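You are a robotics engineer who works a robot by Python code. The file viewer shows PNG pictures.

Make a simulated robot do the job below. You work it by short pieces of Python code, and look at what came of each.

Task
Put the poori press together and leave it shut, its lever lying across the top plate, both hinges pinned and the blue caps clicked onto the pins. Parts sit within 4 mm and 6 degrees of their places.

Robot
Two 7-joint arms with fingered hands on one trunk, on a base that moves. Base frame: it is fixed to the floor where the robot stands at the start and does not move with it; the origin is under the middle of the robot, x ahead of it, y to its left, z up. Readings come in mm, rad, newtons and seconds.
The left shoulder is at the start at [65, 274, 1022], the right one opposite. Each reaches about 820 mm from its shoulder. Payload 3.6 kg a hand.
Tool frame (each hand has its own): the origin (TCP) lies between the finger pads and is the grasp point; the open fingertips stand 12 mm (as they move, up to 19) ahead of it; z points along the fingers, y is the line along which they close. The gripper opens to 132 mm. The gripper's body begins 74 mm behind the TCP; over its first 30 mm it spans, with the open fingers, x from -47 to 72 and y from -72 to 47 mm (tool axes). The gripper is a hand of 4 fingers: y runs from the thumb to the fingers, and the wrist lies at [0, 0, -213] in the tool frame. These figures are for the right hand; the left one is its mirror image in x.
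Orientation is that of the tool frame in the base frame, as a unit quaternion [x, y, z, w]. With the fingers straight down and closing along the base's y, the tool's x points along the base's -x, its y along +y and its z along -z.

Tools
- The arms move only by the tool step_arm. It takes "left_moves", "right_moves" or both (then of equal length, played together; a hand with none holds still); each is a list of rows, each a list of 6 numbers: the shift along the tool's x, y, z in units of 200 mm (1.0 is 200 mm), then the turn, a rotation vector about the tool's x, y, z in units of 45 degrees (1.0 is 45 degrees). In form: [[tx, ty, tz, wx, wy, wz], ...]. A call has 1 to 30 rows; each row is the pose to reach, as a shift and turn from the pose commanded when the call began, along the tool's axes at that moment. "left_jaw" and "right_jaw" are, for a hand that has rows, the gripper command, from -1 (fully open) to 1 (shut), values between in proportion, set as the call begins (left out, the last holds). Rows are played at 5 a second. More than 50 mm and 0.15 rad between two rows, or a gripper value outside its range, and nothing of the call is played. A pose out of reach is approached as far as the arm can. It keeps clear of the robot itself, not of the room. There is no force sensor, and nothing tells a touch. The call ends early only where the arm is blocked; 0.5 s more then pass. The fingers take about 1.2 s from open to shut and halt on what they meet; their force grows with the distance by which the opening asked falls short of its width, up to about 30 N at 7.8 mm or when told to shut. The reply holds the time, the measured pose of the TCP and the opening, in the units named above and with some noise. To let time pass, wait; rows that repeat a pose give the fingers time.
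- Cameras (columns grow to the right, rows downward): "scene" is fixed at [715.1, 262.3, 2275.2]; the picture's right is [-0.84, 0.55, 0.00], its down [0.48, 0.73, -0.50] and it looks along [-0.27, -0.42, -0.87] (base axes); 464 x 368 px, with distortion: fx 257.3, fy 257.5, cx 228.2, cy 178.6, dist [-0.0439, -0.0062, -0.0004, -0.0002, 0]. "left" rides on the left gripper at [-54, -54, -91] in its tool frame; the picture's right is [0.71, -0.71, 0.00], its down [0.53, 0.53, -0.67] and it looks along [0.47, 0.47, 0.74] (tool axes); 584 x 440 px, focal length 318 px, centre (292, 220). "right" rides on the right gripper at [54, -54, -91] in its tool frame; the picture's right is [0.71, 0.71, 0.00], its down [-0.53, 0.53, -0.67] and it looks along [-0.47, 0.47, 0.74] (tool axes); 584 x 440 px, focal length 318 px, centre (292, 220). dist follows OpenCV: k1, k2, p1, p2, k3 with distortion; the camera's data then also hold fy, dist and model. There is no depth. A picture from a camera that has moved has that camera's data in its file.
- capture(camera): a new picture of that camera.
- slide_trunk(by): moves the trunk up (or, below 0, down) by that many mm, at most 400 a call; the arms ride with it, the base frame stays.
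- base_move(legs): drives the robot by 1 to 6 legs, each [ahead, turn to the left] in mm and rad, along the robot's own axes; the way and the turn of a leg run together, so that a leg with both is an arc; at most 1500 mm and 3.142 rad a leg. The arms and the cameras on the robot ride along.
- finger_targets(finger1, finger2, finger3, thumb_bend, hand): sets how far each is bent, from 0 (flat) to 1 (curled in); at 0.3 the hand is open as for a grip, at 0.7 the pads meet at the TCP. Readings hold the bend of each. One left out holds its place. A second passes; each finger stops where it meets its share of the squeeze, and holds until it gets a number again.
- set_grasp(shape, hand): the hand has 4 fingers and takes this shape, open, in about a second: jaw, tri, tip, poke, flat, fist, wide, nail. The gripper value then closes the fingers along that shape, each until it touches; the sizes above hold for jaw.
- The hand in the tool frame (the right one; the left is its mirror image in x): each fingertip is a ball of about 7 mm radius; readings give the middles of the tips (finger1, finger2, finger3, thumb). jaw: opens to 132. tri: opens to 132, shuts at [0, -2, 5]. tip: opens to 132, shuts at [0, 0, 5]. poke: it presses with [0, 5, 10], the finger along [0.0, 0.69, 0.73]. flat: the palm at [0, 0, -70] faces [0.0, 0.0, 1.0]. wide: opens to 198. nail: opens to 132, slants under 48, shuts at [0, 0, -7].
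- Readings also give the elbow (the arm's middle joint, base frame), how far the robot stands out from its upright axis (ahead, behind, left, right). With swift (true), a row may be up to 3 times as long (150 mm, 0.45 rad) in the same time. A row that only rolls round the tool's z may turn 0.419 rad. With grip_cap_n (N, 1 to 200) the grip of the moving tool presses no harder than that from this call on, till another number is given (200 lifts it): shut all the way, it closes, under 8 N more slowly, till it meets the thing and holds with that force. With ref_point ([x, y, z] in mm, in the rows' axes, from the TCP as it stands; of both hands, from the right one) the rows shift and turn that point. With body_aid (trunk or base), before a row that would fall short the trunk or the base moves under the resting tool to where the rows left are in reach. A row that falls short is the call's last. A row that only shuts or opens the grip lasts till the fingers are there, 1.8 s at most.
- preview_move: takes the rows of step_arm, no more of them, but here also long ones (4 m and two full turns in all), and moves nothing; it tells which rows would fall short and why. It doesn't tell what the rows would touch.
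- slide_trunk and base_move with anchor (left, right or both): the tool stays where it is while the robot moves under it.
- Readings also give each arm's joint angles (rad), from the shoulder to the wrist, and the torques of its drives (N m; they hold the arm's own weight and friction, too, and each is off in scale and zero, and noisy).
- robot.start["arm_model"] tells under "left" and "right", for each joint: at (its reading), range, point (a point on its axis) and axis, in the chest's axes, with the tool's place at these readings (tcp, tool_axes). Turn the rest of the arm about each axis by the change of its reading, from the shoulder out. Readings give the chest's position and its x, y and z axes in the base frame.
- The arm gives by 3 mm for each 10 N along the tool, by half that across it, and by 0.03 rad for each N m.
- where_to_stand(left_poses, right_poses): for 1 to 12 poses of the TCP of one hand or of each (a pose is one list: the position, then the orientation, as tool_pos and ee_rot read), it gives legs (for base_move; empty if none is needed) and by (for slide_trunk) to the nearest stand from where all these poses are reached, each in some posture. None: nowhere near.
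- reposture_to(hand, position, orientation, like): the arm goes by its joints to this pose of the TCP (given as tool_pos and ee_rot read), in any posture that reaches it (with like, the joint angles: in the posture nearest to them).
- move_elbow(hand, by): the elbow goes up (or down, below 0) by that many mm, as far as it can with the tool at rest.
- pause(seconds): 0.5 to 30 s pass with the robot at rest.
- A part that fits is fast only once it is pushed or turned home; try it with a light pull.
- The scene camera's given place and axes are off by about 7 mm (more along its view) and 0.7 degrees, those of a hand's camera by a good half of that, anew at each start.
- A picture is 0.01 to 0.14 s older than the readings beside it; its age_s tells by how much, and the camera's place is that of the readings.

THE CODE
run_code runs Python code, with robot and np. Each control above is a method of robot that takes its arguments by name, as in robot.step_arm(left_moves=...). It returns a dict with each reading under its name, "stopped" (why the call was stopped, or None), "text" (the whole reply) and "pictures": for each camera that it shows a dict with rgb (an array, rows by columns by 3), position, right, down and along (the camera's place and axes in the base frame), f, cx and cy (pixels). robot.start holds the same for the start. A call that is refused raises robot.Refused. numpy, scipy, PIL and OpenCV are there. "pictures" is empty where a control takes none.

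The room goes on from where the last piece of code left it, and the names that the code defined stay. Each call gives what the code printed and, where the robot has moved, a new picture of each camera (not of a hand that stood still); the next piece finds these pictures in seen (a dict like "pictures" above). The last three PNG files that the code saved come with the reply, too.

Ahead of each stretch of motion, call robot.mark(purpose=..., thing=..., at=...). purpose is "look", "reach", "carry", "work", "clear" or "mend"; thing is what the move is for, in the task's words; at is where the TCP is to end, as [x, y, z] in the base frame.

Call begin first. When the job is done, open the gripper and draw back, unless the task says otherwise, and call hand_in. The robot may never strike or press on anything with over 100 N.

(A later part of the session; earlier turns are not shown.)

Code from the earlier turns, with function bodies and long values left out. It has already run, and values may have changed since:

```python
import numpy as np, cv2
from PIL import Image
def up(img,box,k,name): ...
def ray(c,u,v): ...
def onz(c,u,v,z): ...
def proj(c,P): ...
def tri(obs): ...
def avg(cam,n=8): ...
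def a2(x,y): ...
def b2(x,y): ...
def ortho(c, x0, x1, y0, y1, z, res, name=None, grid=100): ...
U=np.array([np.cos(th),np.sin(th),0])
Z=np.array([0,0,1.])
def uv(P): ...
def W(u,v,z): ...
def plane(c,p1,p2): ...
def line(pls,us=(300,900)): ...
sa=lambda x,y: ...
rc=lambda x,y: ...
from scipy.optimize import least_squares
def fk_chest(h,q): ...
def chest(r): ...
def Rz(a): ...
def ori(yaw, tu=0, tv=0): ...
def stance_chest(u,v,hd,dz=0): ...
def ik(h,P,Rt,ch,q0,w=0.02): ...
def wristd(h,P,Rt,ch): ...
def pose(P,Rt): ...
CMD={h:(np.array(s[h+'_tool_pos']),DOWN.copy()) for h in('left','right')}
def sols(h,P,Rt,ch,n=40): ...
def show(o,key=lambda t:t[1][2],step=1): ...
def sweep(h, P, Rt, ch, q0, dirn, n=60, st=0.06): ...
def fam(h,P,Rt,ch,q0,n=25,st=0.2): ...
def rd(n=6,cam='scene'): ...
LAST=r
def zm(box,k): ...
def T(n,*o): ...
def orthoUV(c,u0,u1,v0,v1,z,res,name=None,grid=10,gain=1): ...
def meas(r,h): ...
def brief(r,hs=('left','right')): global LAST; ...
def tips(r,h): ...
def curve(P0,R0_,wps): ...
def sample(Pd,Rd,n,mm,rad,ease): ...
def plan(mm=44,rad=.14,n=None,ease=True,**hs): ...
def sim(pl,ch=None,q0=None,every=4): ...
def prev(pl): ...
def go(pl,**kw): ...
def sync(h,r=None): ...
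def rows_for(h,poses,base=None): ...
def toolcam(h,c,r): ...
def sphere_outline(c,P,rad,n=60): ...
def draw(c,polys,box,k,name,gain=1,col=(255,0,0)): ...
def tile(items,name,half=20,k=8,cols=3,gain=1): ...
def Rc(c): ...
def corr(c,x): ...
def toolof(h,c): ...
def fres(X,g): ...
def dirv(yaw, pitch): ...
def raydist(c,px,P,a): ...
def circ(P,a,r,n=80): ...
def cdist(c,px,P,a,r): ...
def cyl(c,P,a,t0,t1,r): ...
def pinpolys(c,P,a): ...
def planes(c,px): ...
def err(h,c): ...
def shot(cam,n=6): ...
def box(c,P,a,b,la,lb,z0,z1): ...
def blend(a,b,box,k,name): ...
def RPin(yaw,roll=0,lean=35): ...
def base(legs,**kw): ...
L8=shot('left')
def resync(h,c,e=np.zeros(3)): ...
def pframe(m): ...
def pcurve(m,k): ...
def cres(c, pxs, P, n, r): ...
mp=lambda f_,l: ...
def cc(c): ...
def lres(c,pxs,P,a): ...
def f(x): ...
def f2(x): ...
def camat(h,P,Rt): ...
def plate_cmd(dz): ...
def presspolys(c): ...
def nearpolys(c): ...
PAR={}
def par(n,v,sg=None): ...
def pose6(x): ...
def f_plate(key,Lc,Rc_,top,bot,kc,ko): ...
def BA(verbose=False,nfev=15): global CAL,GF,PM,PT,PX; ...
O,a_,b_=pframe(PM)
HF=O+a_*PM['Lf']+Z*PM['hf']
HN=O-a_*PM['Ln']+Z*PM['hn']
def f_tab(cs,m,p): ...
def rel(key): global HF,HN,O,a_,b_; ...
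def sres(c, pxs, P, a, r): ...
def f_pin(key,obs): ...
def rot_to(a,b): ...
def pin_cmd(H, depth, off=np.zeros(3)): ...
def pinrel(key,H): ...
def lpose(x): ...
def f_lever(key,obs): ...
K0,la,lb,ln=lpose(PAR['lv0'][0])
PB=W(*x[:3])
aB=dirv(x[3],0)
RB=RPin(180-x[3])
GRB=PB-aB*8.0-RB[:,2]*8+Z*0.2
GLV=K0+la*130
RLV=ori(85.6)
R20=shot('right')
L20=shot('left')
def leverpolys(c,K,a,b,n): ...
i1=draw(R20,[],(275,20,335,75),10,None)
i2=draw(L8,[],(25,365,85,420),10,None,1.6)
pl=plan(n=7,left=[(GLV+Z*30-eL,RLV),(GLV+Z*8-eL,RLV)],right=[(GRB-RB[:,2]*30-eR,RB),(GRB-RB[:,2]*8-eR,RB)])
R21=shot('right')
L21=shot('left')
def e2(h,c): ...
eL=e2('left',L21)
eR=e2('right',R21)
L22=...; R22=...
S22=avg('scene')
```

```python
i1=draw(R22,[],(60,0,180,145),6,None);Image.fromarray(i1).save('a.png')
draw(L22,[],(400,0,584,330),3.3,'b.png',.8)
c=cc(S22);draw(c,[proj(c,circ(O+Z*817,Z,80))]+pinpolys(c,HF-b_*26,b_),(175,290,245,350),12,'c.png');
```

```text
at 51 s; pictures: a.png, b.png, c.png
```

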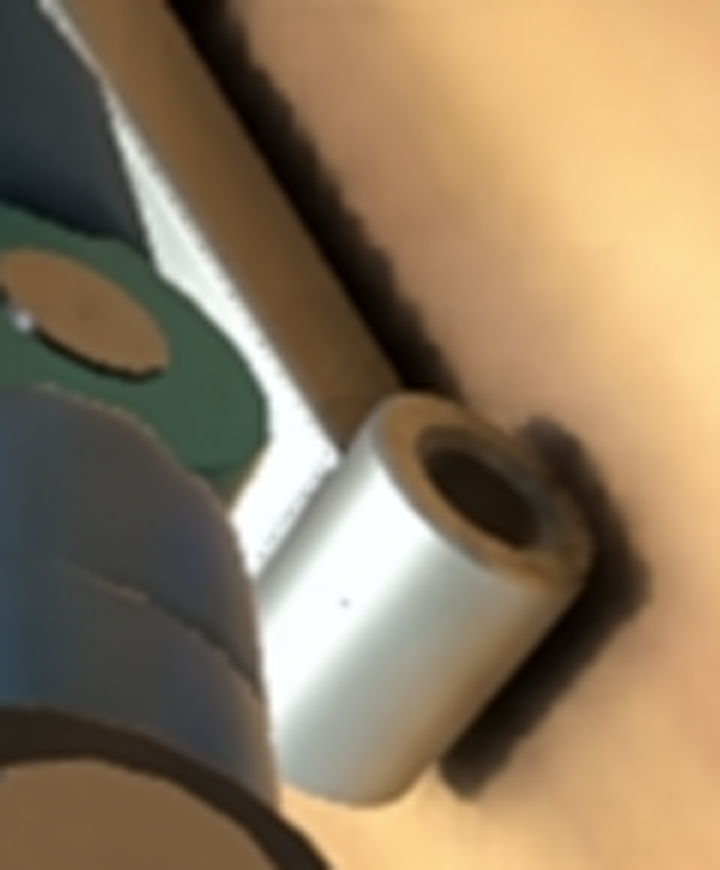

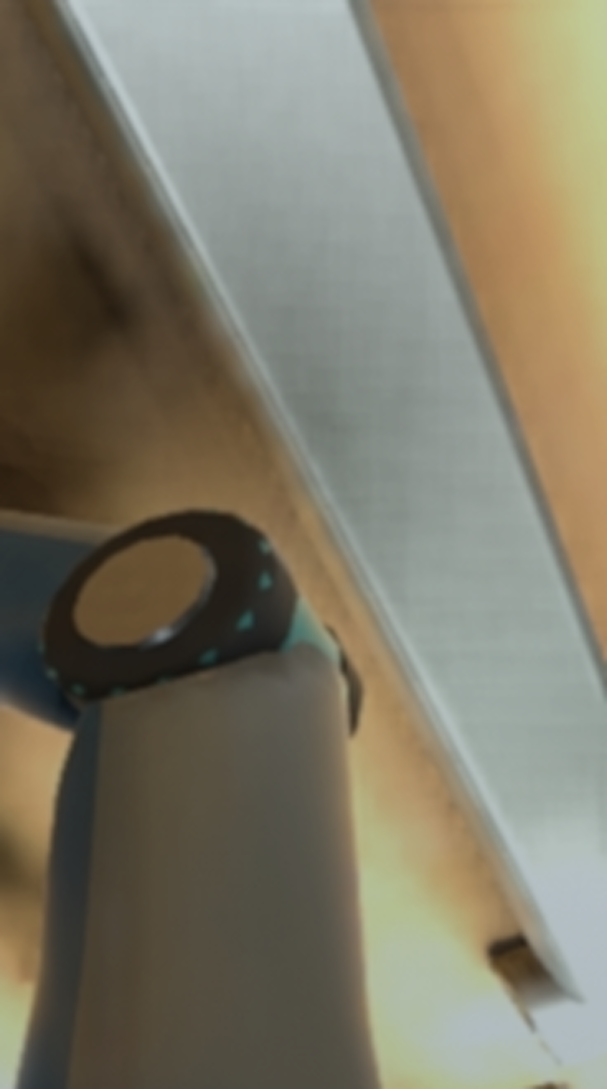

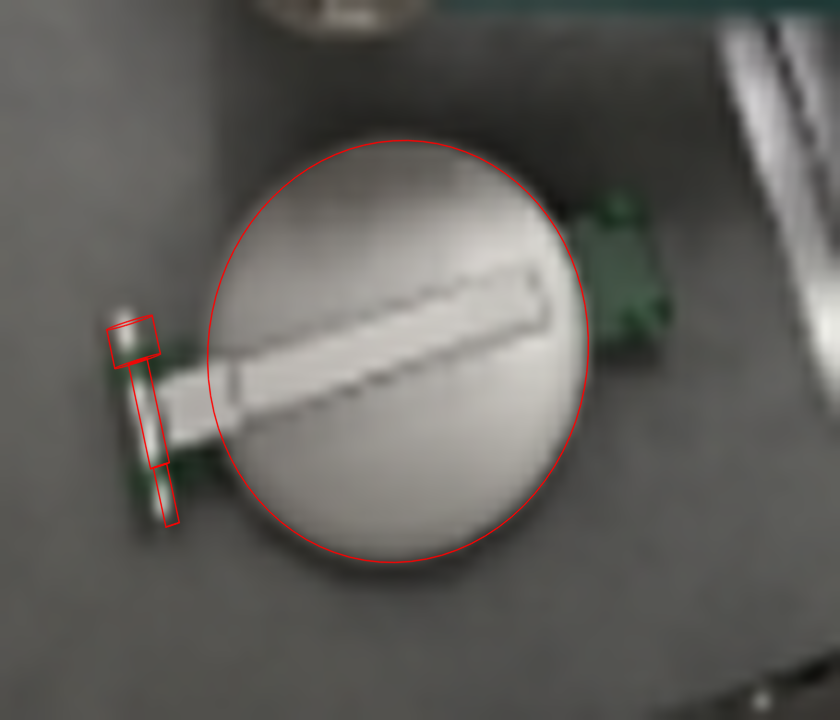

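```python
def quick(fn,key,x0,extra=None,views=()):
    def f(x):
        p={k:v[0] for k,v in PAR.items()};p[key]=x[:len(x0)];y=x[len(x0):].reshape(-1,6)
        cs=lambda c:next((corr(cc(c),y[i]) for i,v in enumerate(views) if v is c),cc(c))
        return np.r_[fn(cs,PM,p),extra(x[:len(x0)]) if extra else [],(y/[.6,.6,.6,.1,.1,.1]).ravel()]
    so=least_squares(f,np.r_[x0,np.zeros(6*len(views))],loss='soft_l1',f_scale=1.5)
    sd=np.sqrt(np.diag(np.linalg.pinv(so.jac.T@so.jac)))
    print(key,np.round(so.x[:len(x0)],2).tolist(),sd[:len(x0)],'\n res',so.fun[:len(so.fun)-6*len(views)]);return so.x[:len(x0)]
Z6=zm((60,0),6);Z3=zm((400,0),3.3)
ob=[(R22,'endR',mp(Z6,[(380,420),(415,395),(520,450),(590,550),(550,588),(440,530)])),(R22,'chR',mp(Z6,[(420,450),(445,425),(530,480),(550,545),(480,535)])),(R22,'sil',mp(Z6,[(265,578),(365,425),(410,790),(580,600)])),(R22,'endL',mp(Z6,[(290,785),(350,805)])),
 (R22,'tR',mp(Z6,[(115,110),(337,450)])),(R22,'bR',mp(Z6,[(165,0),(400,385)])),(L22,'tL',mp(Z3,[(62,0),(255,378),(436,717)])),(L22,'tR',mp(Z3,[(365,0),(480,310),(605,680)]))]
x=quick(f_lever('lv1',ob),'lv1',[690,-180,800.3,0,0.27,86],lambda x:[(x[2]-800.3)/.5,x[3]/.5,(x[4]-.27)/.3],(R22,L22))
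K1,la,lb,ln=lpose(x);LV1=x
draw(cc(S22),leverpolys(cc(S22),K1,la,lb,ln),(160,195,220,280),10,'a.png')
GLV=K1+la*130;GLV[2]=807;RLV=ori(x[5]);print(uv(GLV))
```

```text
lv1 [693.91, -181.02, 803.94, 3.81, 0.58, 82.32] [0.7 1.1 1.  1.2 0.4 0.2] 
 res [  6.6  10.   10.3   8.4   1.2 -16.6   6.7   9.9   9.8   6.9   0.5  -0.7   2.6  -0.3  -1.6 -14.2   0.1  13.5  16.5  15.2  15.7  -1.1  -1.2   1.5   0.4   1.9
  -0.7   7.3   7.6   1. ]
[711.2 -52.2 807. ]
at 51 s; pictures: a.png
```

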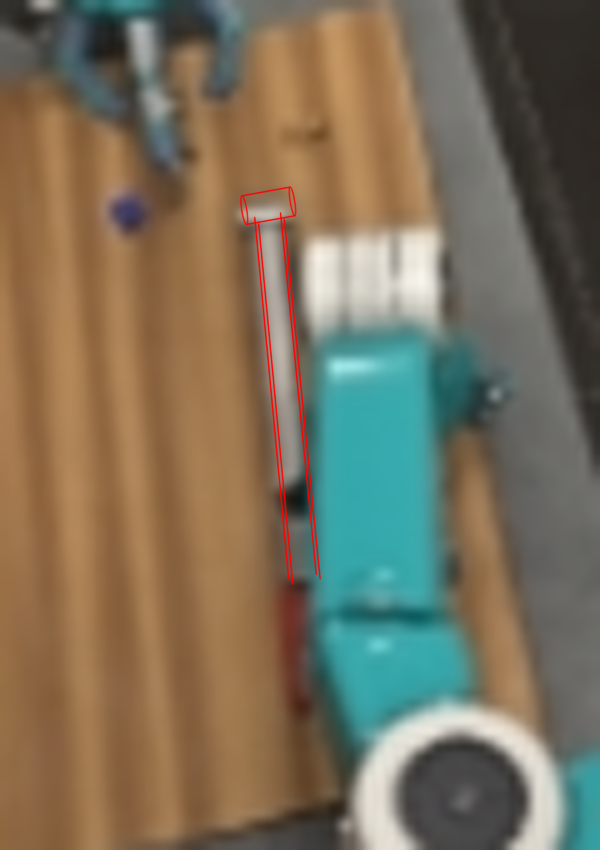

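```python
E0=onz(cc(R22),*Z6(485,490),800.3);print(uv(E0))
x=quick(f_lever('lv1',ob),'lv1',[uv(E0)[0]-15,uv(E0)[1]+2,800.3,0,0.27,82.5],lambda x:[(x[2]-800.3)/.5,x[3]/.5,(x[4]-.27)/.3],(R22,L22))
K1,la,lb,ln=lpose(x);LV1=x
draw(cc(S22),leverpolys(cc(S22),K1,la,lb,ln),(160,195,220,280),10,'a.png')
draw(cc(L22),leverpolys(cc(L22),K1,la,lb,ln),(400,0,584,330),3,'b.png',.8)
GLV=K1+la*130;GLV[2]=807;RLV=ori(x[5]);print(uv(GLV))
```

```text
[ 712.8 -179.5  800.3]
lv1 [697.07, -177.24, 800.22, -0.11, 0.01, 82.71] [0.6 1.  0.4 0.4 0.3 0.2] 
 res [-0.5  0.1 -1.5 -1.   0.4 -0.  -0.5  0.8 -0.5 -0.8  0.3 -0.1  0.8  0.   1.9 -0.1 -0.4 -0.5  1.5  1.2  0.6 -0.8 -1.6  0.4  0.8  1.9 -1.1 -0.2 -0.2 -0.9]
[713.6 -48.3 807. ]
at 51 s; pictures: a.png, b.png
```

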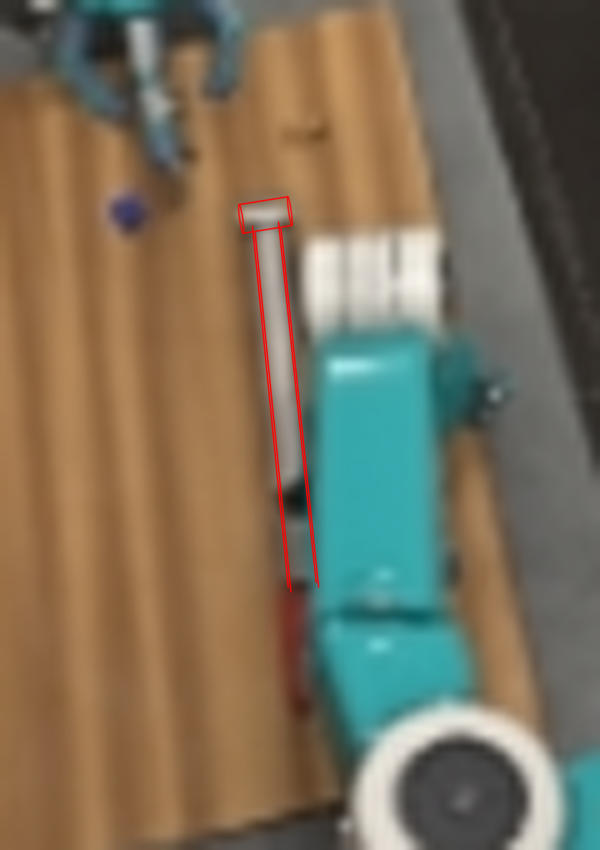

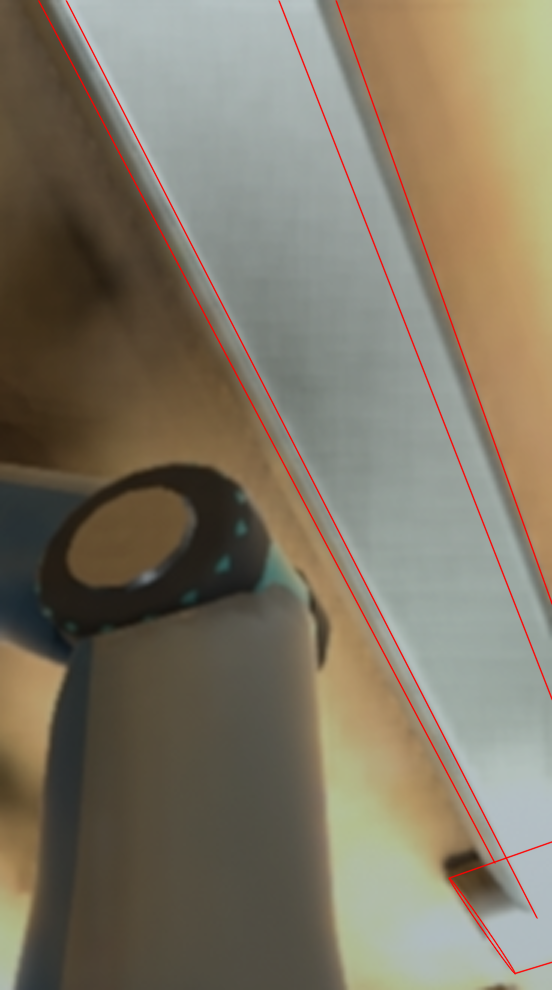

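```python
r=robot.finger_targets(finger1=0.72,finger3=0.72,hand='right');tips(r,'right')
robot.mark(purpose='mend',thing='lever',at=list(GLV))
PL_,RL_=CMD['left'];eL=W(-1.7,.5,.3)
pl=plan(n=8,left=[(PL_+Z*26+U*6,RL_),(GLV+Z*30-eL-U*4,RLV),(GLV+Z*14-eL,RLV)]);r=prev(pl)
if r['text'].startswith('every row'):r=go(pl)
L23=shot('left');eL=e2('left',L23);print(uv(eL))
draw(cc(L23),leverpolys(cc(L23),K1,la,lb,ln),(60,0,480,340),2.8,'b.png');
```

```text
right [0.65, 1.0, 0.65, 0.31] [[14.7, -0.4, 6.5], [-0.4, -17.5, -39.2], [-13.7, 0.6, 7.3], [-0.6, -90.3, -5.2]]
preview: every row is in reach
left fingertips at the last pose, as now bent (base frame): [[710.0, -158.0, 828.0], [646.0, -233.0, 816.0], [635.0, -331.0, 829.0], [698.0, -255.0, 816.0]]
left uv [714.1 -50.3 820. ] w 44.9 q [ 1.88  0.4  -1.53  1.29 -1.3   1.4   1.37] elbow [ 663.3  232.8 1076. ] tq [15.12, 3.62, 5.35, -1.68, -0.14, -0.18, -0.3]
left err uv [-1.1 -1.5 -0.7] rot [0.06, 0.25, 0.13]
[-0.9 -1.2 -0.6]
at 55 s; pictures: scene, right, left, b.png
```

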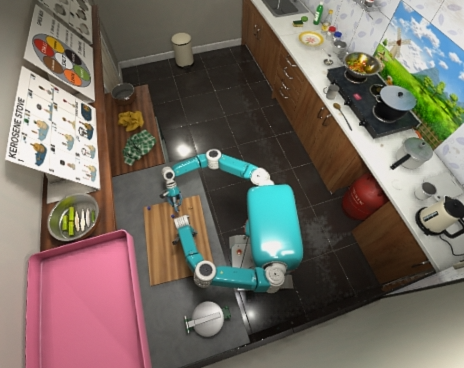

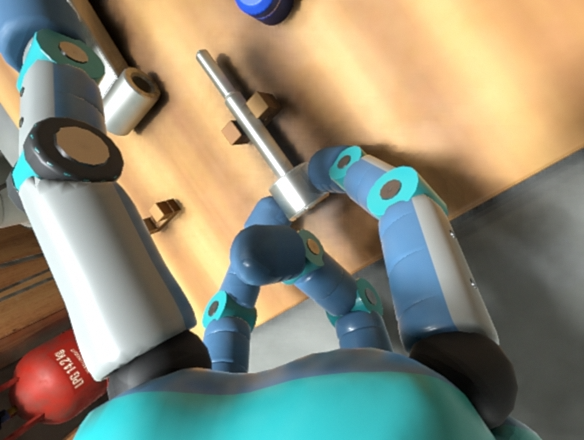

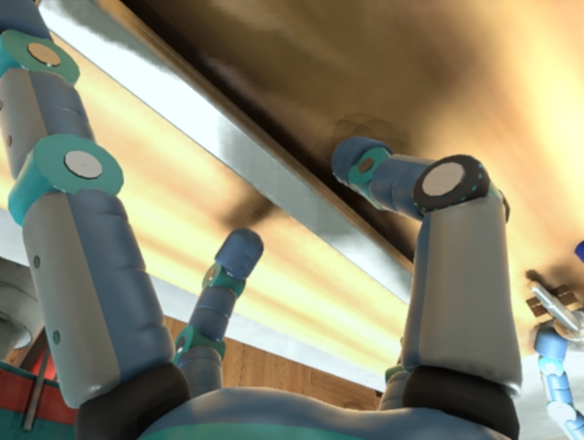

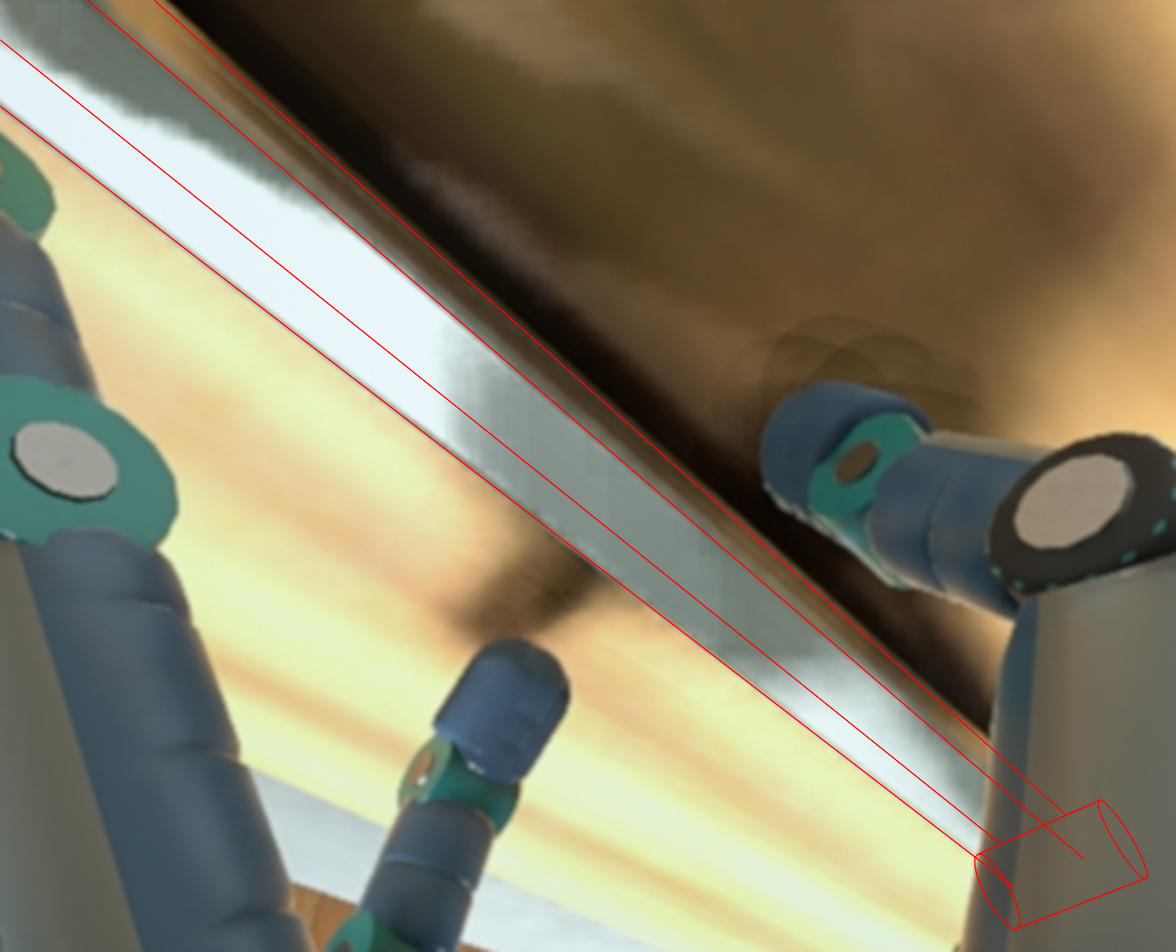

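```python
robot.mark(purpose='reach',thing='lever',at=list(GLV))
eL=W(-1.1,-.8,-.2)
r=go({'left':[(GLV+Z*7-eL,RLV),(GLV+Z*2-eL,RLV),(GLV-Z*.4-eL,RLV)]})
L24=shot('left',3);e=e2('left',L24)+CMD['left'][0]-GLV;print(uv(e))
if abs(e[2])<1.8 and abs(e@lb)<2.5:
    r=go({'left':[CMD['left']]},left_jaw=1);tips(r,'left')
    L25=shot('left');R25=shot('right')
    if 10<r['left_grip_width']<20:
        robot.mark(purpose='carry',thing='lever and second pin',at=list(HN+a_*130))
        r=go(plan(n=3,left=[(CMD['left'][0]+Z*24,CMD['left'][1])],right=[(CMD['right'][0]+Z*26,CMD['right'][1])]));tips(r,'left');tips(r,'right')
        L26=shot('left');R26=shot('right');blend(L25,L26,(0,0,520,340),2.2,'b.png');blend(R25,R26,(60,0,400,270),3.3,'a.png')
```

```text
left uv [713.2 -48.9 807.8] w 44.9 q [ 1.86  0.4  -1.54  1.3  -1.32  1.38  1.38] elbow [ 661.2  232.3 1069.3] tq [15.13, 2.82, 5.18, -1.71, -0.08, -0.08, -0.3]
left err uv [-1.5 -1.4  1. ] rot [0.07, 0.09, 0.19]
[ 0.2 -0.4 -0.1]
left uv [713.  -47.3 807.7] w 14.8 q [ 1.86  0.4  -1.54  1.3  -1.32  1.38  1.38] elbow [ 665.9  235.1 1070. ] tq [15.11, 3.88, 5.88, -1.39, -0.08, -0.04, -0.3]
left err uv [-1.7  0.2  0.9] rot [-0.25, 0.06, 0.29]
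left [0.1, 0.67, 0.1, 0.65] [[-92.0, 0.0, -6.3], [-0.1, 11.6, 4.8], [90.6, -0.1, -5.0], [-0.4, -12.7, 3.9]]
left uv [713.7 -48.1 830.8] w 14.0 q [ 1.89  0.41 -1.51  1.3  -1.29  1.42  1.37] elbow [ 661.4  235.2 1082.8] tq [16.28, 3.77, 6.05, -1.84, -0.1, -0.01, -0.34]
right uv [ 740.9 -273.5  832.8] w 76.9 q [ 1.35  0.9  -0.96  1.11 -1.14  1.52 -1.31] elbow [ 449.8 -421.9  984.6] tq [14.86, 6.72, 6.17, -0.02, 0.21, 0.04, -0.1]
left err uv [-1.  -0.6 -0. ] rot [-0.25, 0.06, 0.29]
right err uv [-0.   0.3 -0.3] rot [0.11, 0.25, 0.37]
left [0.11, 0.67, 0.11, 0.66] [[-90.9, 0.2, -4.6], [-0.1, 11.6, 4.8], [89.7, -0.3, -4.4], [0.3, -12.2, 3.6]]
right [0.64, 1.0, 0.65, 0.31] [[14.7, -0.4, 6.5], [-0.4, -17.5, -39.2], [-13.7, 0.6, 7.3], [-0.6, -90.3, -5.2]]
at 59 s; pictures: scene, right, left, b.png, a.png
```

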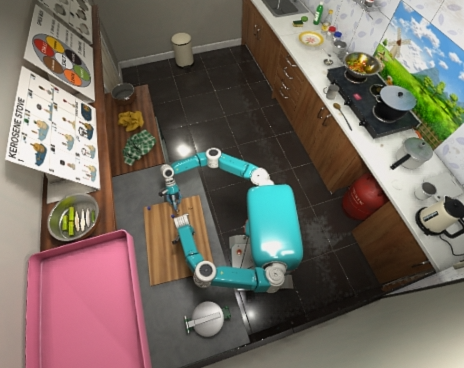

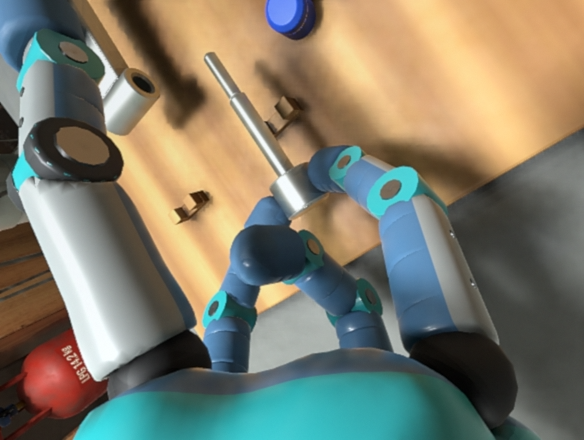

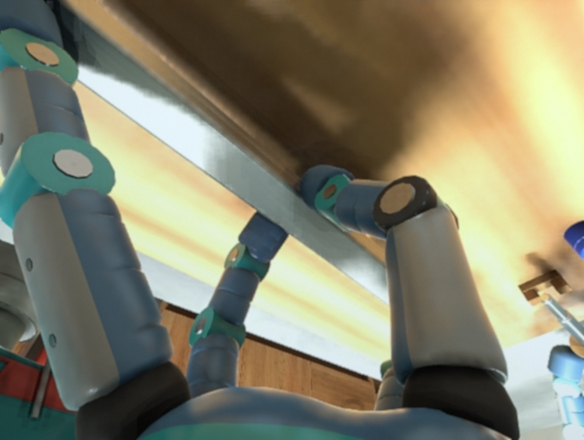

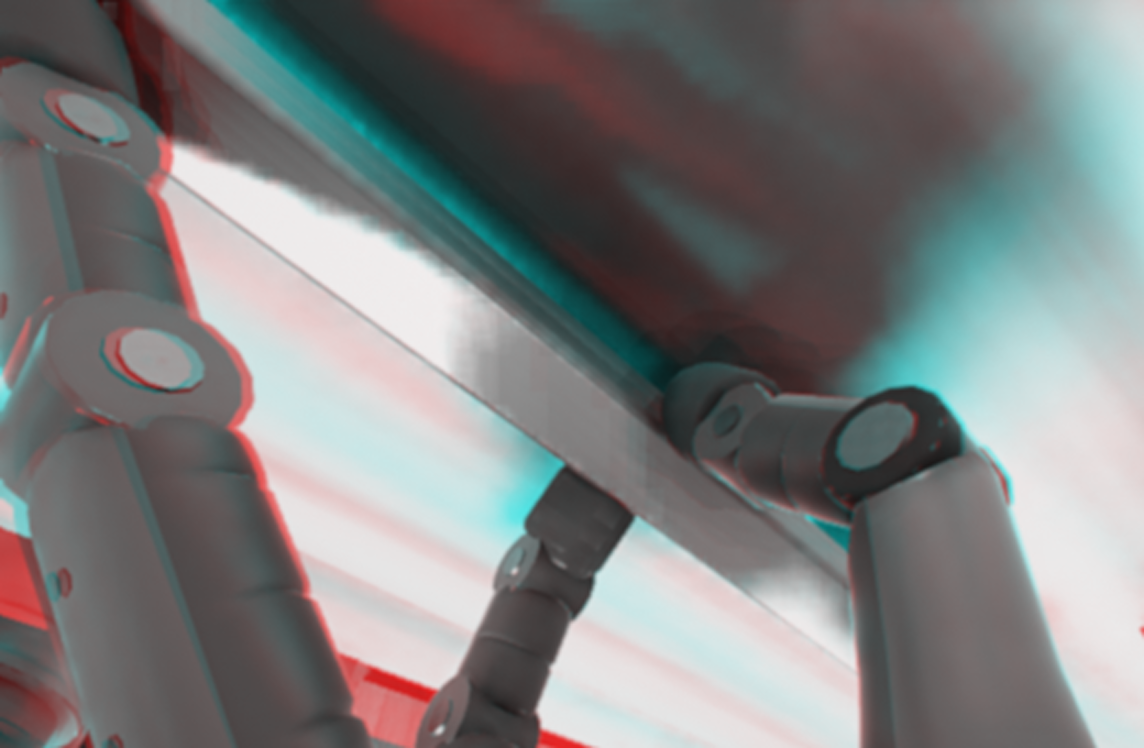

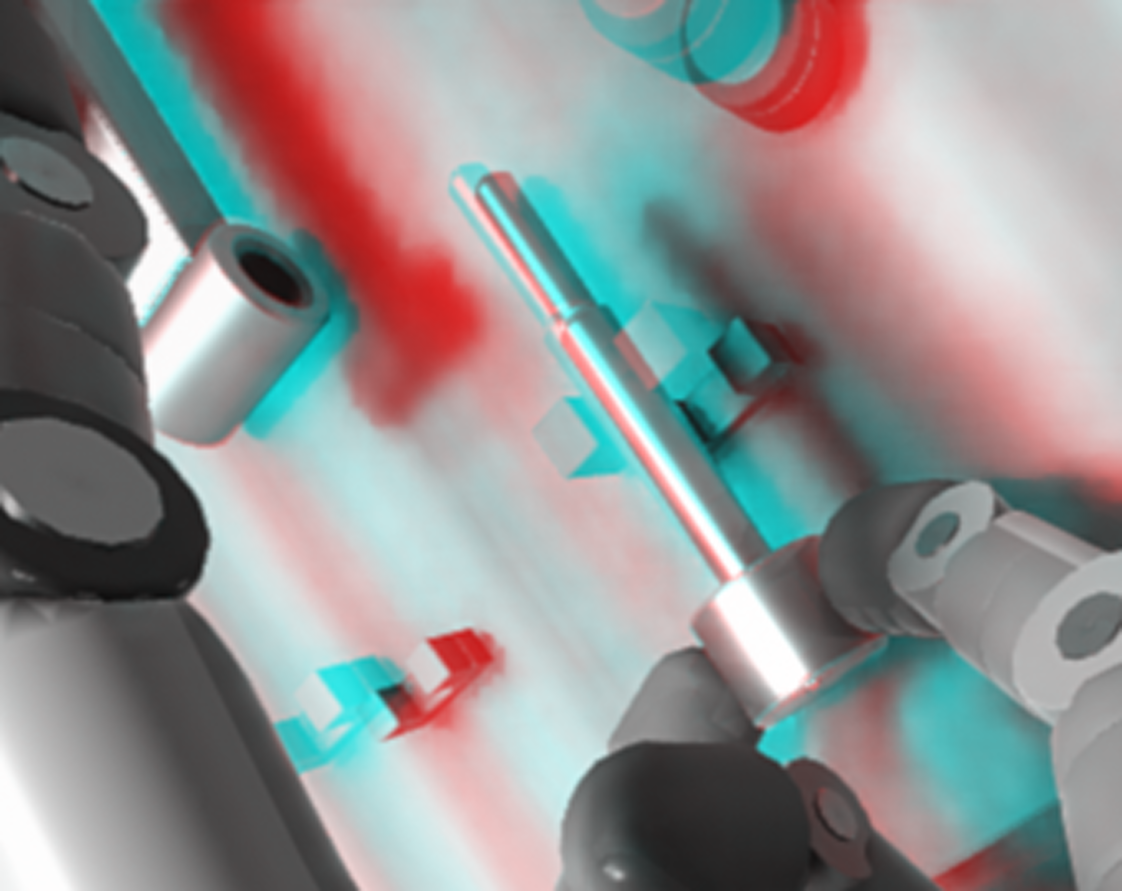

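```python
pl=plan(rad=.125,left=[(W(735,-25,868),ori(62)),(W(805,50,902),ori(-38))],right=[(W(690,-262,895),RPin(143))])
sim(pl);r=prev(pl)
if r['text'].startswith('every row'):
    r=go(pl);tips(r,'left');tips(r,'right')
    R27=shot('right');L27=shot('left');S27=avg('scene',4);S27['cam']='scene'
    up(S27['rgb'],(120,170,260,350),6,'a.png')
```

```text
left 3 [ 1.9   0.5  -1.46  1.29 -1.28  1.51  0.88] el [ 667.3  258.4 1093.5] e 0.0 m 0.50
left 7 [ 1.88  0.56 -1.41  1.27 -1.3   1.56  0.34] el [ 671.6  277.7 1093.9] e 0.0 m 0.45
left 11 [ 1.86  0.6  -1.38  1.25 -1.32  1.6  -0.2 ] el [ 674.5  292.9 1092.4] e 0.0 m 0.40
left 15 [ 1.84  0.64 -1.35  1.22 -1.35  1.63 -0.73] el [ 676.6  304.  1089.2] e 0.0 m 0.37
left 18 [ 1.83  0.65 -1.33  1.21 -1.36  1.65 -1.02] el [ 677.6  308.4 1086.8] e 0.0 m 0.36
right 3 [ 1.32  0.99 -0.95  1.28 -1.14  1.43 -1.13] el [ 427.1 -442.8  987.1] e 0.0 m 0.58
right 7 [ 1.3   1.08 -0.94  1.44 -1.16  1.33 -0.93] el [ 405.6 -459.1  995.2] e 0.0 m 0.67
right 11 [ 1.3   1.16 -0.93  1.59 -1.19  1.25 -0.73] el [ 385.9 -471.5 1005.6] e 0.0 m 0.76
right 15 [ 1.3   1.24 -0.93  1.72 -1.24  1.18 -0.52] el [ 368.1 -480.6 1017.7] e 0.0 m 0.79
right 18 [ 1.31  1.27 -0.93  1.79 -1.27  1.15 -0.4 ] el [ 359.3 -484.4 1024.8] e 0.0 m 0.73
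preview: every row is in reach
left fingertips at the last pose, as now bent (base frame): [[839.0, -248.0, 907.0], [796.0, -167.0, 897.0], [733.0, -101.0, 906.0], [776.0, -181.0, 898.0]]
right fingertips at the last pose, as now bent (base frame): [[602.0, -450.0, 889.0], [584.0, -447.0, 937.0], [585.0, -428.0, 889.0], [647.0, -399.0, 951.0]]
left uv [803.1  48.3 901.4] w 14.0 q [ 1.83  0.64 -1.32  1.22 -1.37  1.66 -1.01] elbow [ 679.3  307.7 1085.3] tq [16.64, 3.6, 6.2, -2.03, -0.16, -0.29, -0.33]
right uv [ 690.6 -263.1  895.8] w 76.9 q [ 1.31  1.27 -0.92  1.78 -1.26  1.17 -0.41] elbow [ 360.  -481.1 1023.4] tq [11.46, 6.04, 6.92, -0.94, -0.06, -0.24, -0.11]
left err uv [-1.9 -1.7 -0.6] rot [0.0, 0.0, -0.26]
right err uv [ 0.6 -1.1  0.8] rot [-0.12, 0.32, 0.3]
left [0.11, 0.67, 0.11, 0.66] [[-90.9, 0.2, -4.6], [-0.1, 11.6, 4.8], [89.7, -0.3, -4.4], [0.3, -12.2, 3.6]]
right [0.64, 1.0, 0.65, 0.31] [[14.7, -0.4, 6.5], [-0.4, -17.5, -39.2], [-13.7, 0.6, 7.3], [-0.6, -90.3, -5.2]]
at 63 s; pictures: scene, right, left, a.png
```

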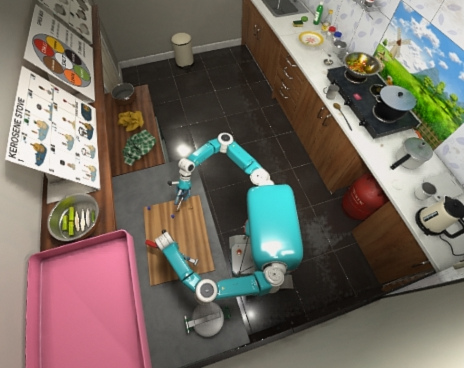

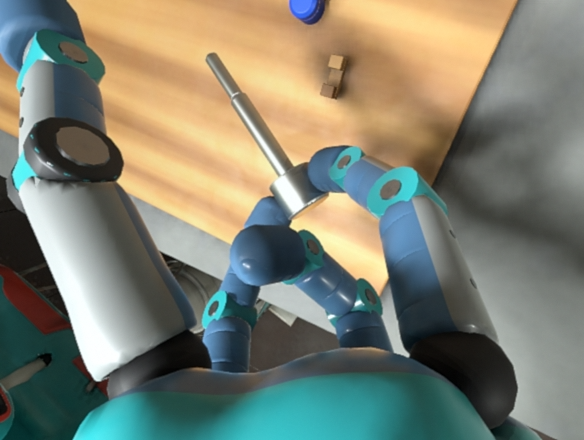

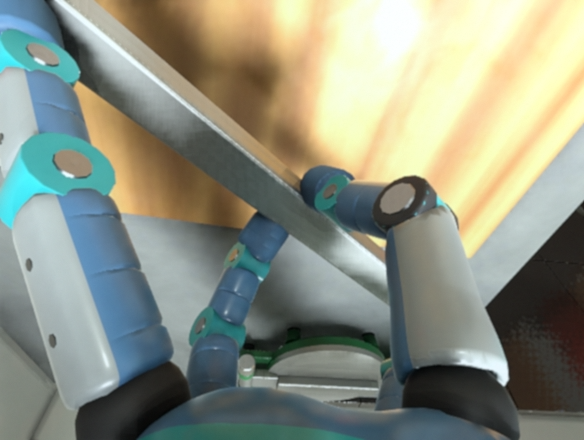

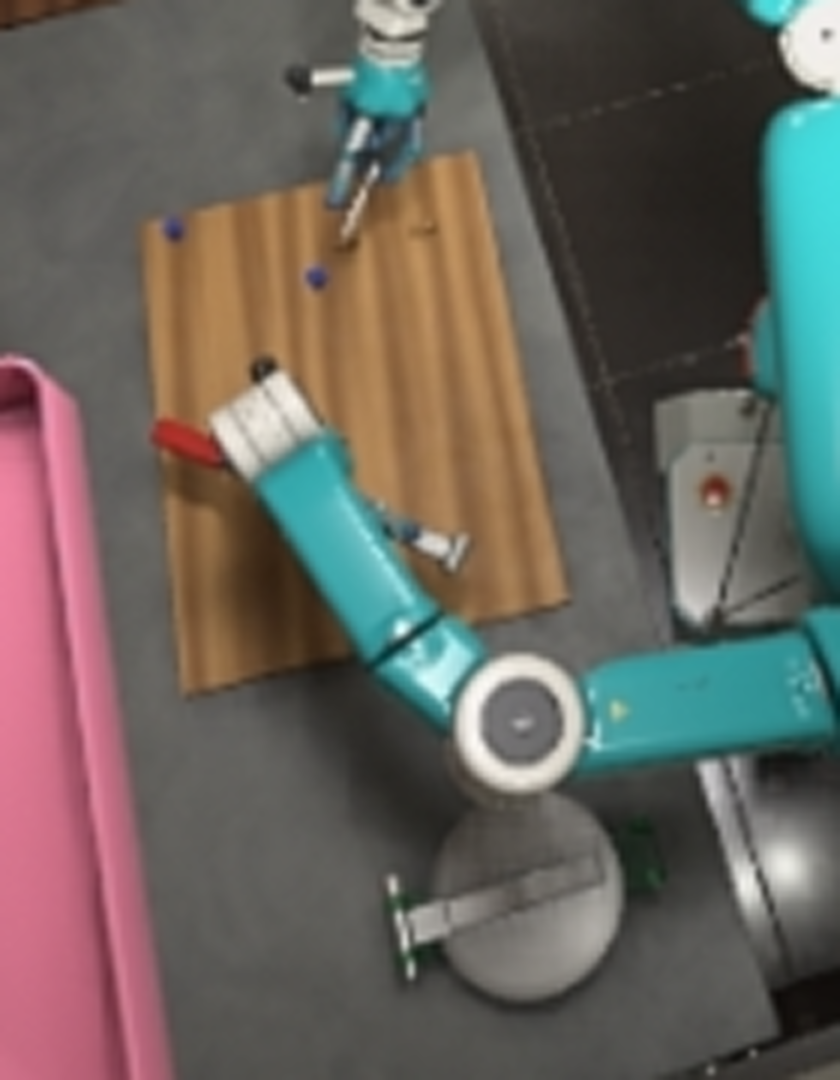

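```python
r=base([[-22,0.67]])
R28=shot('right');L28=shot('left')
resync('left',L28,W(-.5,-1.8,-.3));resync('right',R28,W(.5,0,.5))
for h in CMD:print(uv(CMD[h][0]),uv(CMD[h][1].T).round(3).tolist())
print(uv(r['chest position']))
```

```text
left uv [701.8 364.2 901.9] w 13.9 q [ 1.82  0.65 -1.32  1.22 -1.37  1.66 -1.01] elbow [ 441.2  493.8 1087.8] tq [16.83, 2.7, 5.99, -1.57, -0.09, -0.21, -0.42]
right uv [797.6  47.7 895.6] w 76.9 q [ 1.31  1.27 -0.92  1.79 -1.26  1.16 -0.4 ] elbow [ 667.9 -327.9 1023.1] tq [11.18, 5.99, 6.55, -1.01, -0.15, -0.27, -0.16]
base uv [226.4  52.4   0. ] heading 22.589014644004468
left err uv [ 1.5  5.2 -0.1] rot [0.01, -0.11, -0.03]
right err uv [1.2 7.  0.6] rot [0.14, 0.05, -0.16]
[701.4 365.  901.9] [[-1.0, 0.017, -0.0], [0.017, 1.0, 0.0], [0.0, 0.0, -1.0]]
[797.4  47.6 895.3] [[1.0, -0.003, -0.002], [-0.003, -0.818, -0.576], [0.0, 0.576, -0.818]]
[252.9  64.6 997.2]
at 66 s; pictures: scene, right, left
```

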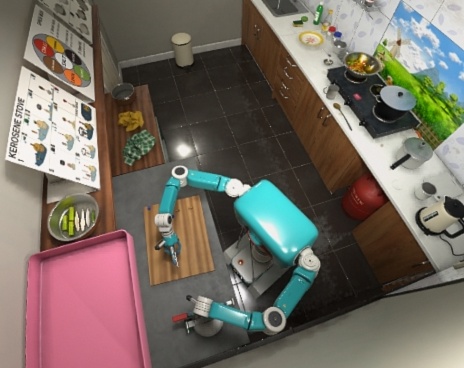

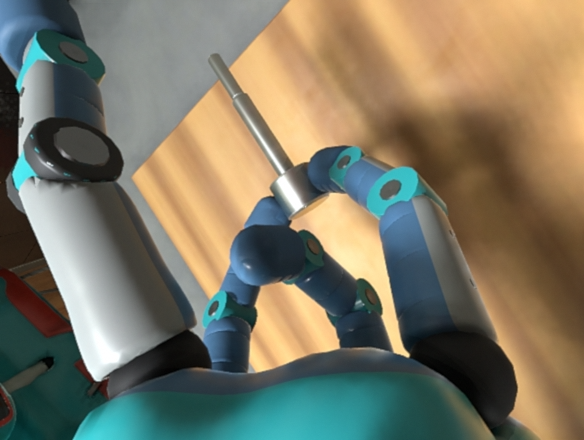

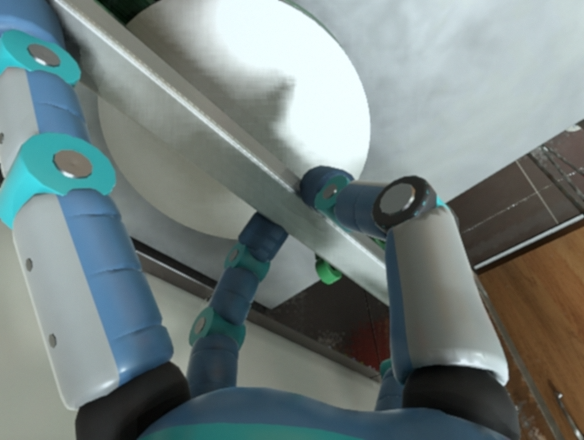

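```python
eL=W(-1,0,0)
tl=HN+a_*130+Z*(6.5+28)
pl=plan(mm=36,left=[(tl-eL,ori(0))],right=[(W(690,200,905),RPin(180,0,38)),(W(606,294,902),RPin(180.5,0,41))]);sim(pl);r=prev(pl)
if r['text'].startswith('every row'):
    r=go(pl)
    R29=shot('right');L29=shot('left');err('left',L29);err('right',R29)
    draw(R29,[],(170,0,330,115),7,'a.png',1.5);draw(L29,[],(270,220,420,350),7,'b.png',1.5);draw(L29,[],(40,0,420,330),3,'c.png',1.2)
```

```text
left 3 [ 1.81  0.62 -1.33  1.12 -1.39  1.64 -1.08] el [ 451.4  491.2 1077.8] e 0.0 m 0.36
left 7 [ 1.79  0.57 -1.35  0.98 -1.41  1.63 -1.17] el [ 459.1  480.7 1069.1] e 0.0 m 0.37
left 9 [ 1.79  0.55 -1.35  0.94 -1.41  1.63 -1.2 ] el [ 461.7  476.6 1066.4] e 0.0 m 0.38
right 3 [ 1.44  1.05 -1.    1.92 -1.48  1.09 -0.  ] el [ 697.3 -260.2 1024.3] e 0.0 m 0.59
right 7 [ 1.58  0.72 -1.09  1.93 -1.75  1.06  0.4 ] el [ 707.9 -151.1 1023.7] e 0.0 m 0.58
right 9 [ 1.61  0.61 -1.12  1.91 -1.83  1.06  0.5 ] el [ 703.1 -115.8 1022.6] e 0.0 m 0.61
preview: every row is in reach
left fingertips at the last pose, as now bent (base frame): [[909.0, 155.0, 881.0], [825.0, 191.0, 871.0], [735.0, 205.0, 879.0], [818.0, 168.0, 872.0]]
right fingertips at the last pose, as now bent (base frame): [[679.0, 115.0, 897.0], [660.0, 102.0, 943.0], [652.0, 123.0, 897.0], [681.0, 177.0, 966.0]]
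left uv [740.9 398.1 875.9] w 13.9 q [ 1.79  0.56 -1.35  0.95 -1.42  1.63 -1.2 ] elbow [ 460.2  476.7 1066.5] tq [17.72, 4.18, 5.43, -0.97, -0.06, -0.27, -0.31]
right uv [608.2 293.  904.5] w 76.9 q [ 1.61  0.62 -1.11  1.9  -1.82  1.06  0.49] elbow [ 699.9 -117.8 1026.9] tq [12.31, 4.82, 7.29, -0.26, -0.6, -0.32, -0.1]
left err uv [ 0.7 -2.2  0.8] rot [0.24, -0.08, -0.1]
right err uv [ 2.2 -1.   2.5] rot [-0.11, 0.04, -0.07]
left cam-derived [739.8 398.  874.1] err [-0.4 -2.4 -1. ] rot [0.15, -0.31, -0.19]
right cam-derived [606.6 294.6 902.8] err [0.6 0.6 0.8] rot [-0.05, -0.04, -0.22]
at 69 s; pictures: scene, right, left, a.png, b.png, c.png
```

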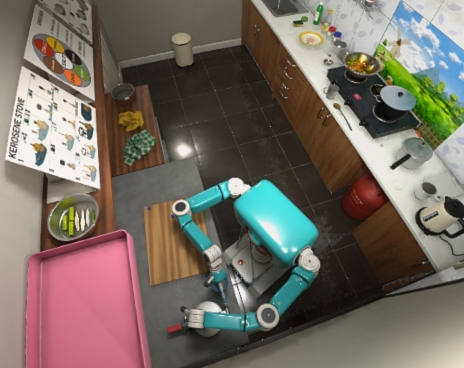

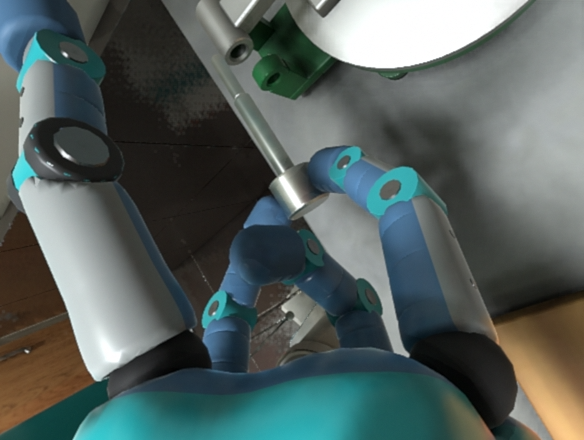

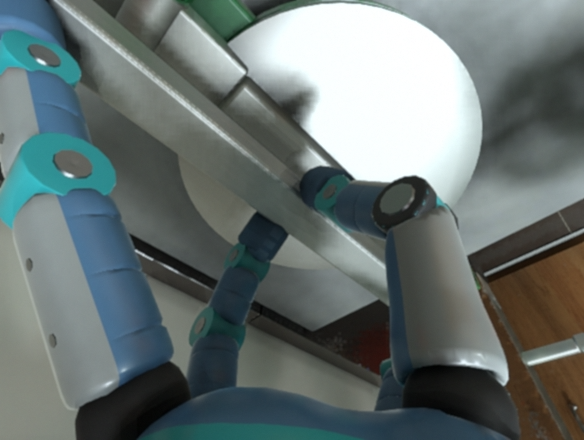

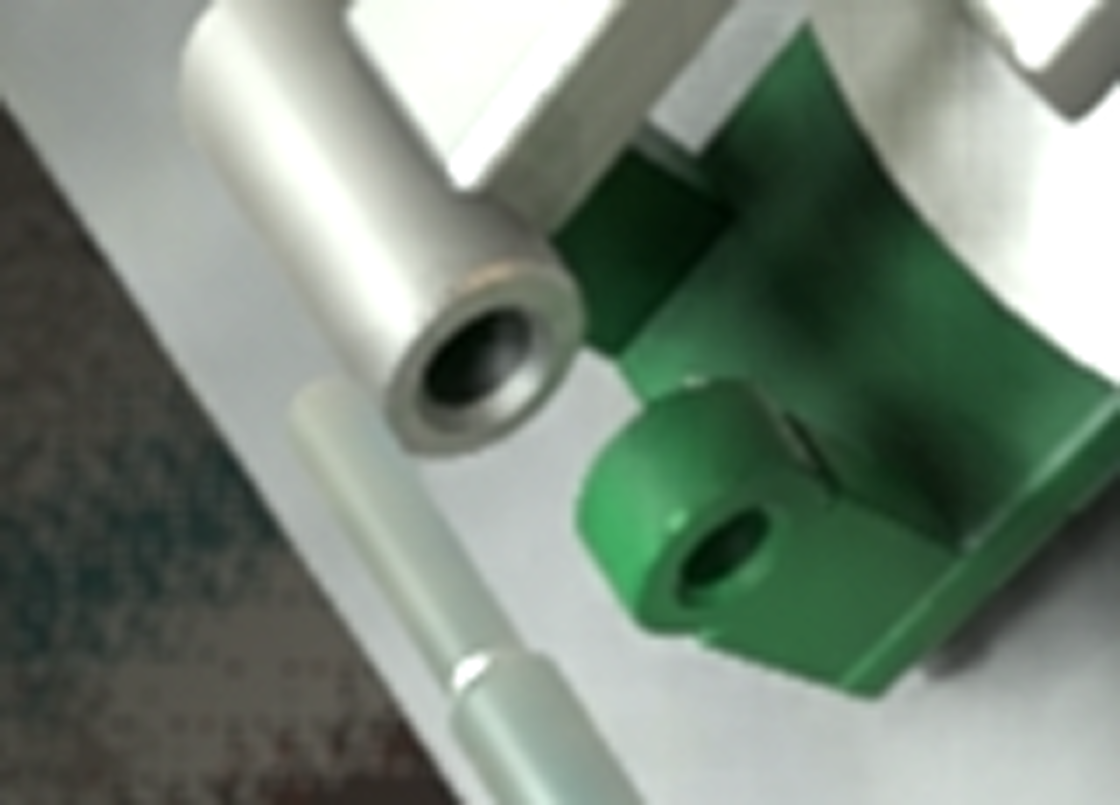

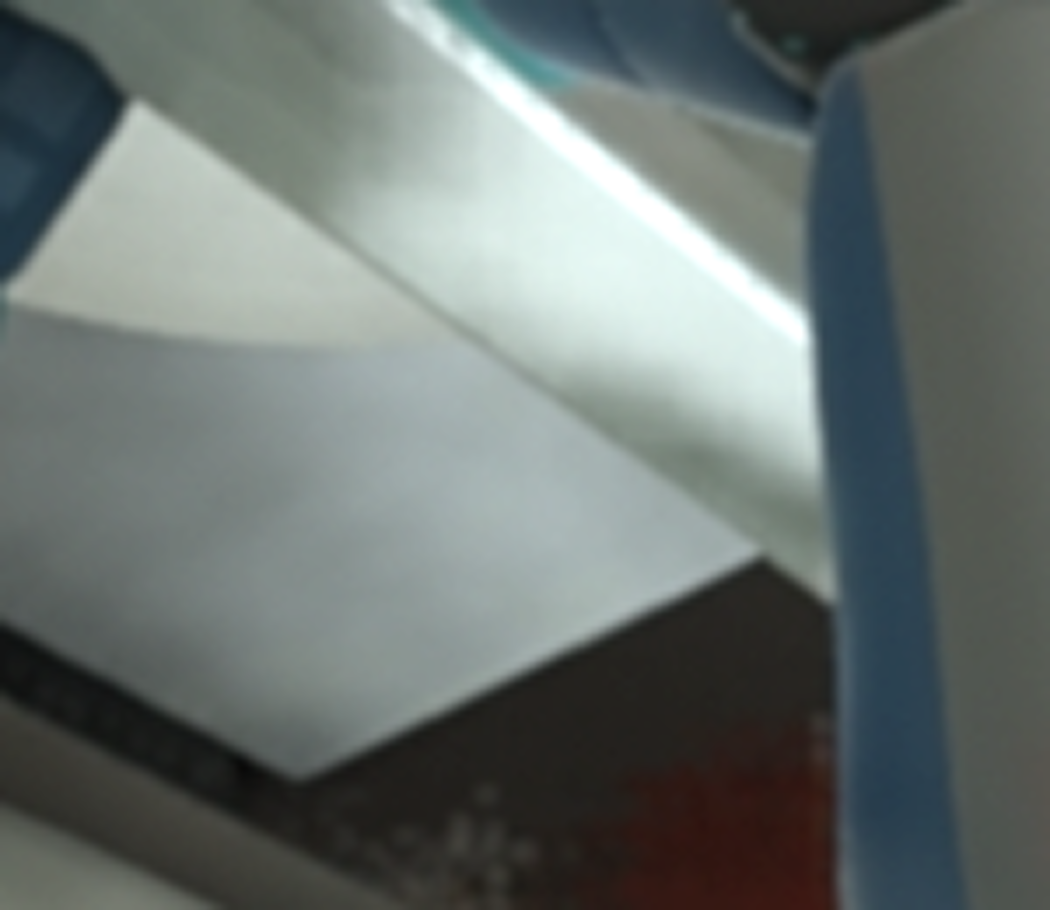

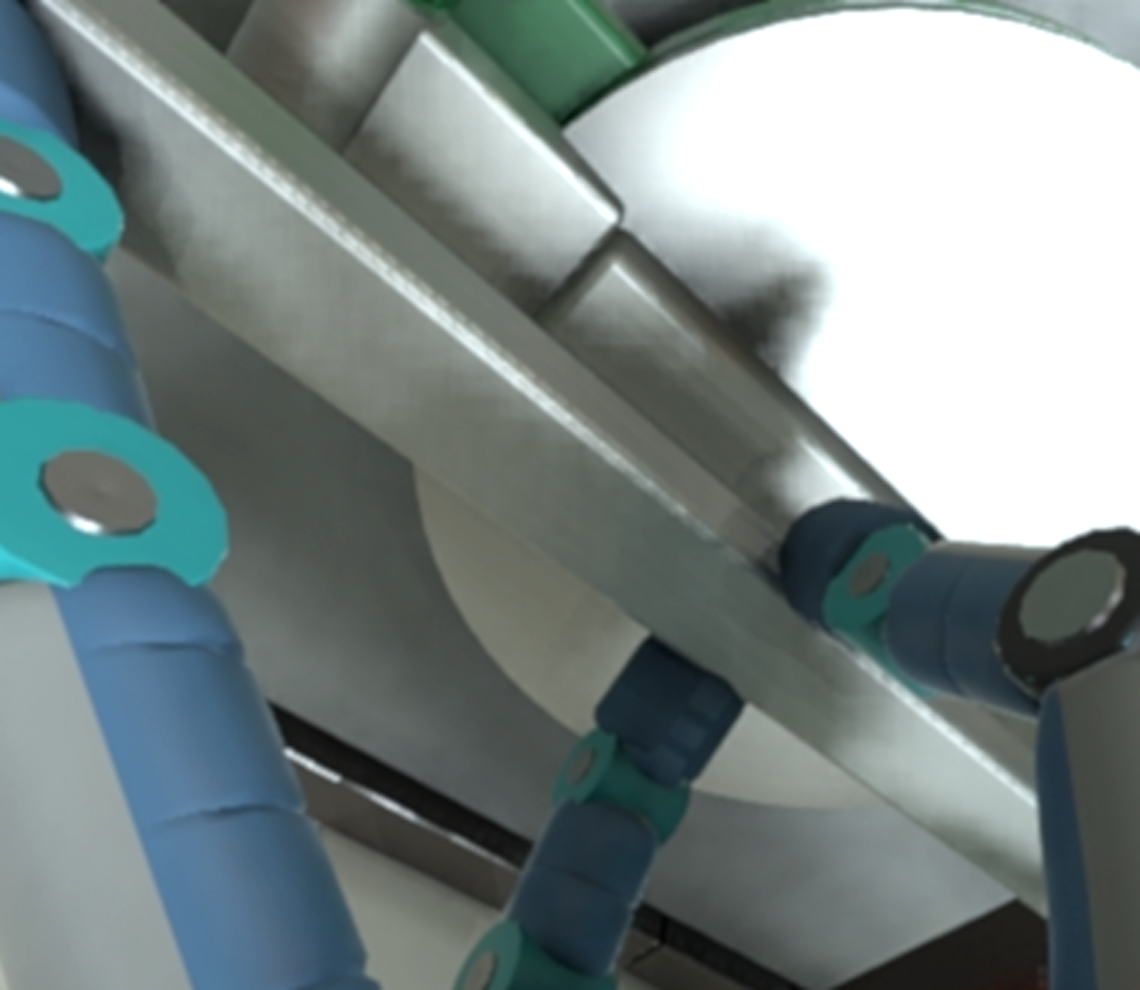

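```python
draw(R29,[],(195,45,345,230),6,'a.png',1.3);draw(L29,[],(470,260,584,380),8,'b.png',1.3);draw(R29,[],(270,0,550,100),4,'c.png',1.0);
```

```text
at 69 s; pictures: a.png, b.png, c.png
```

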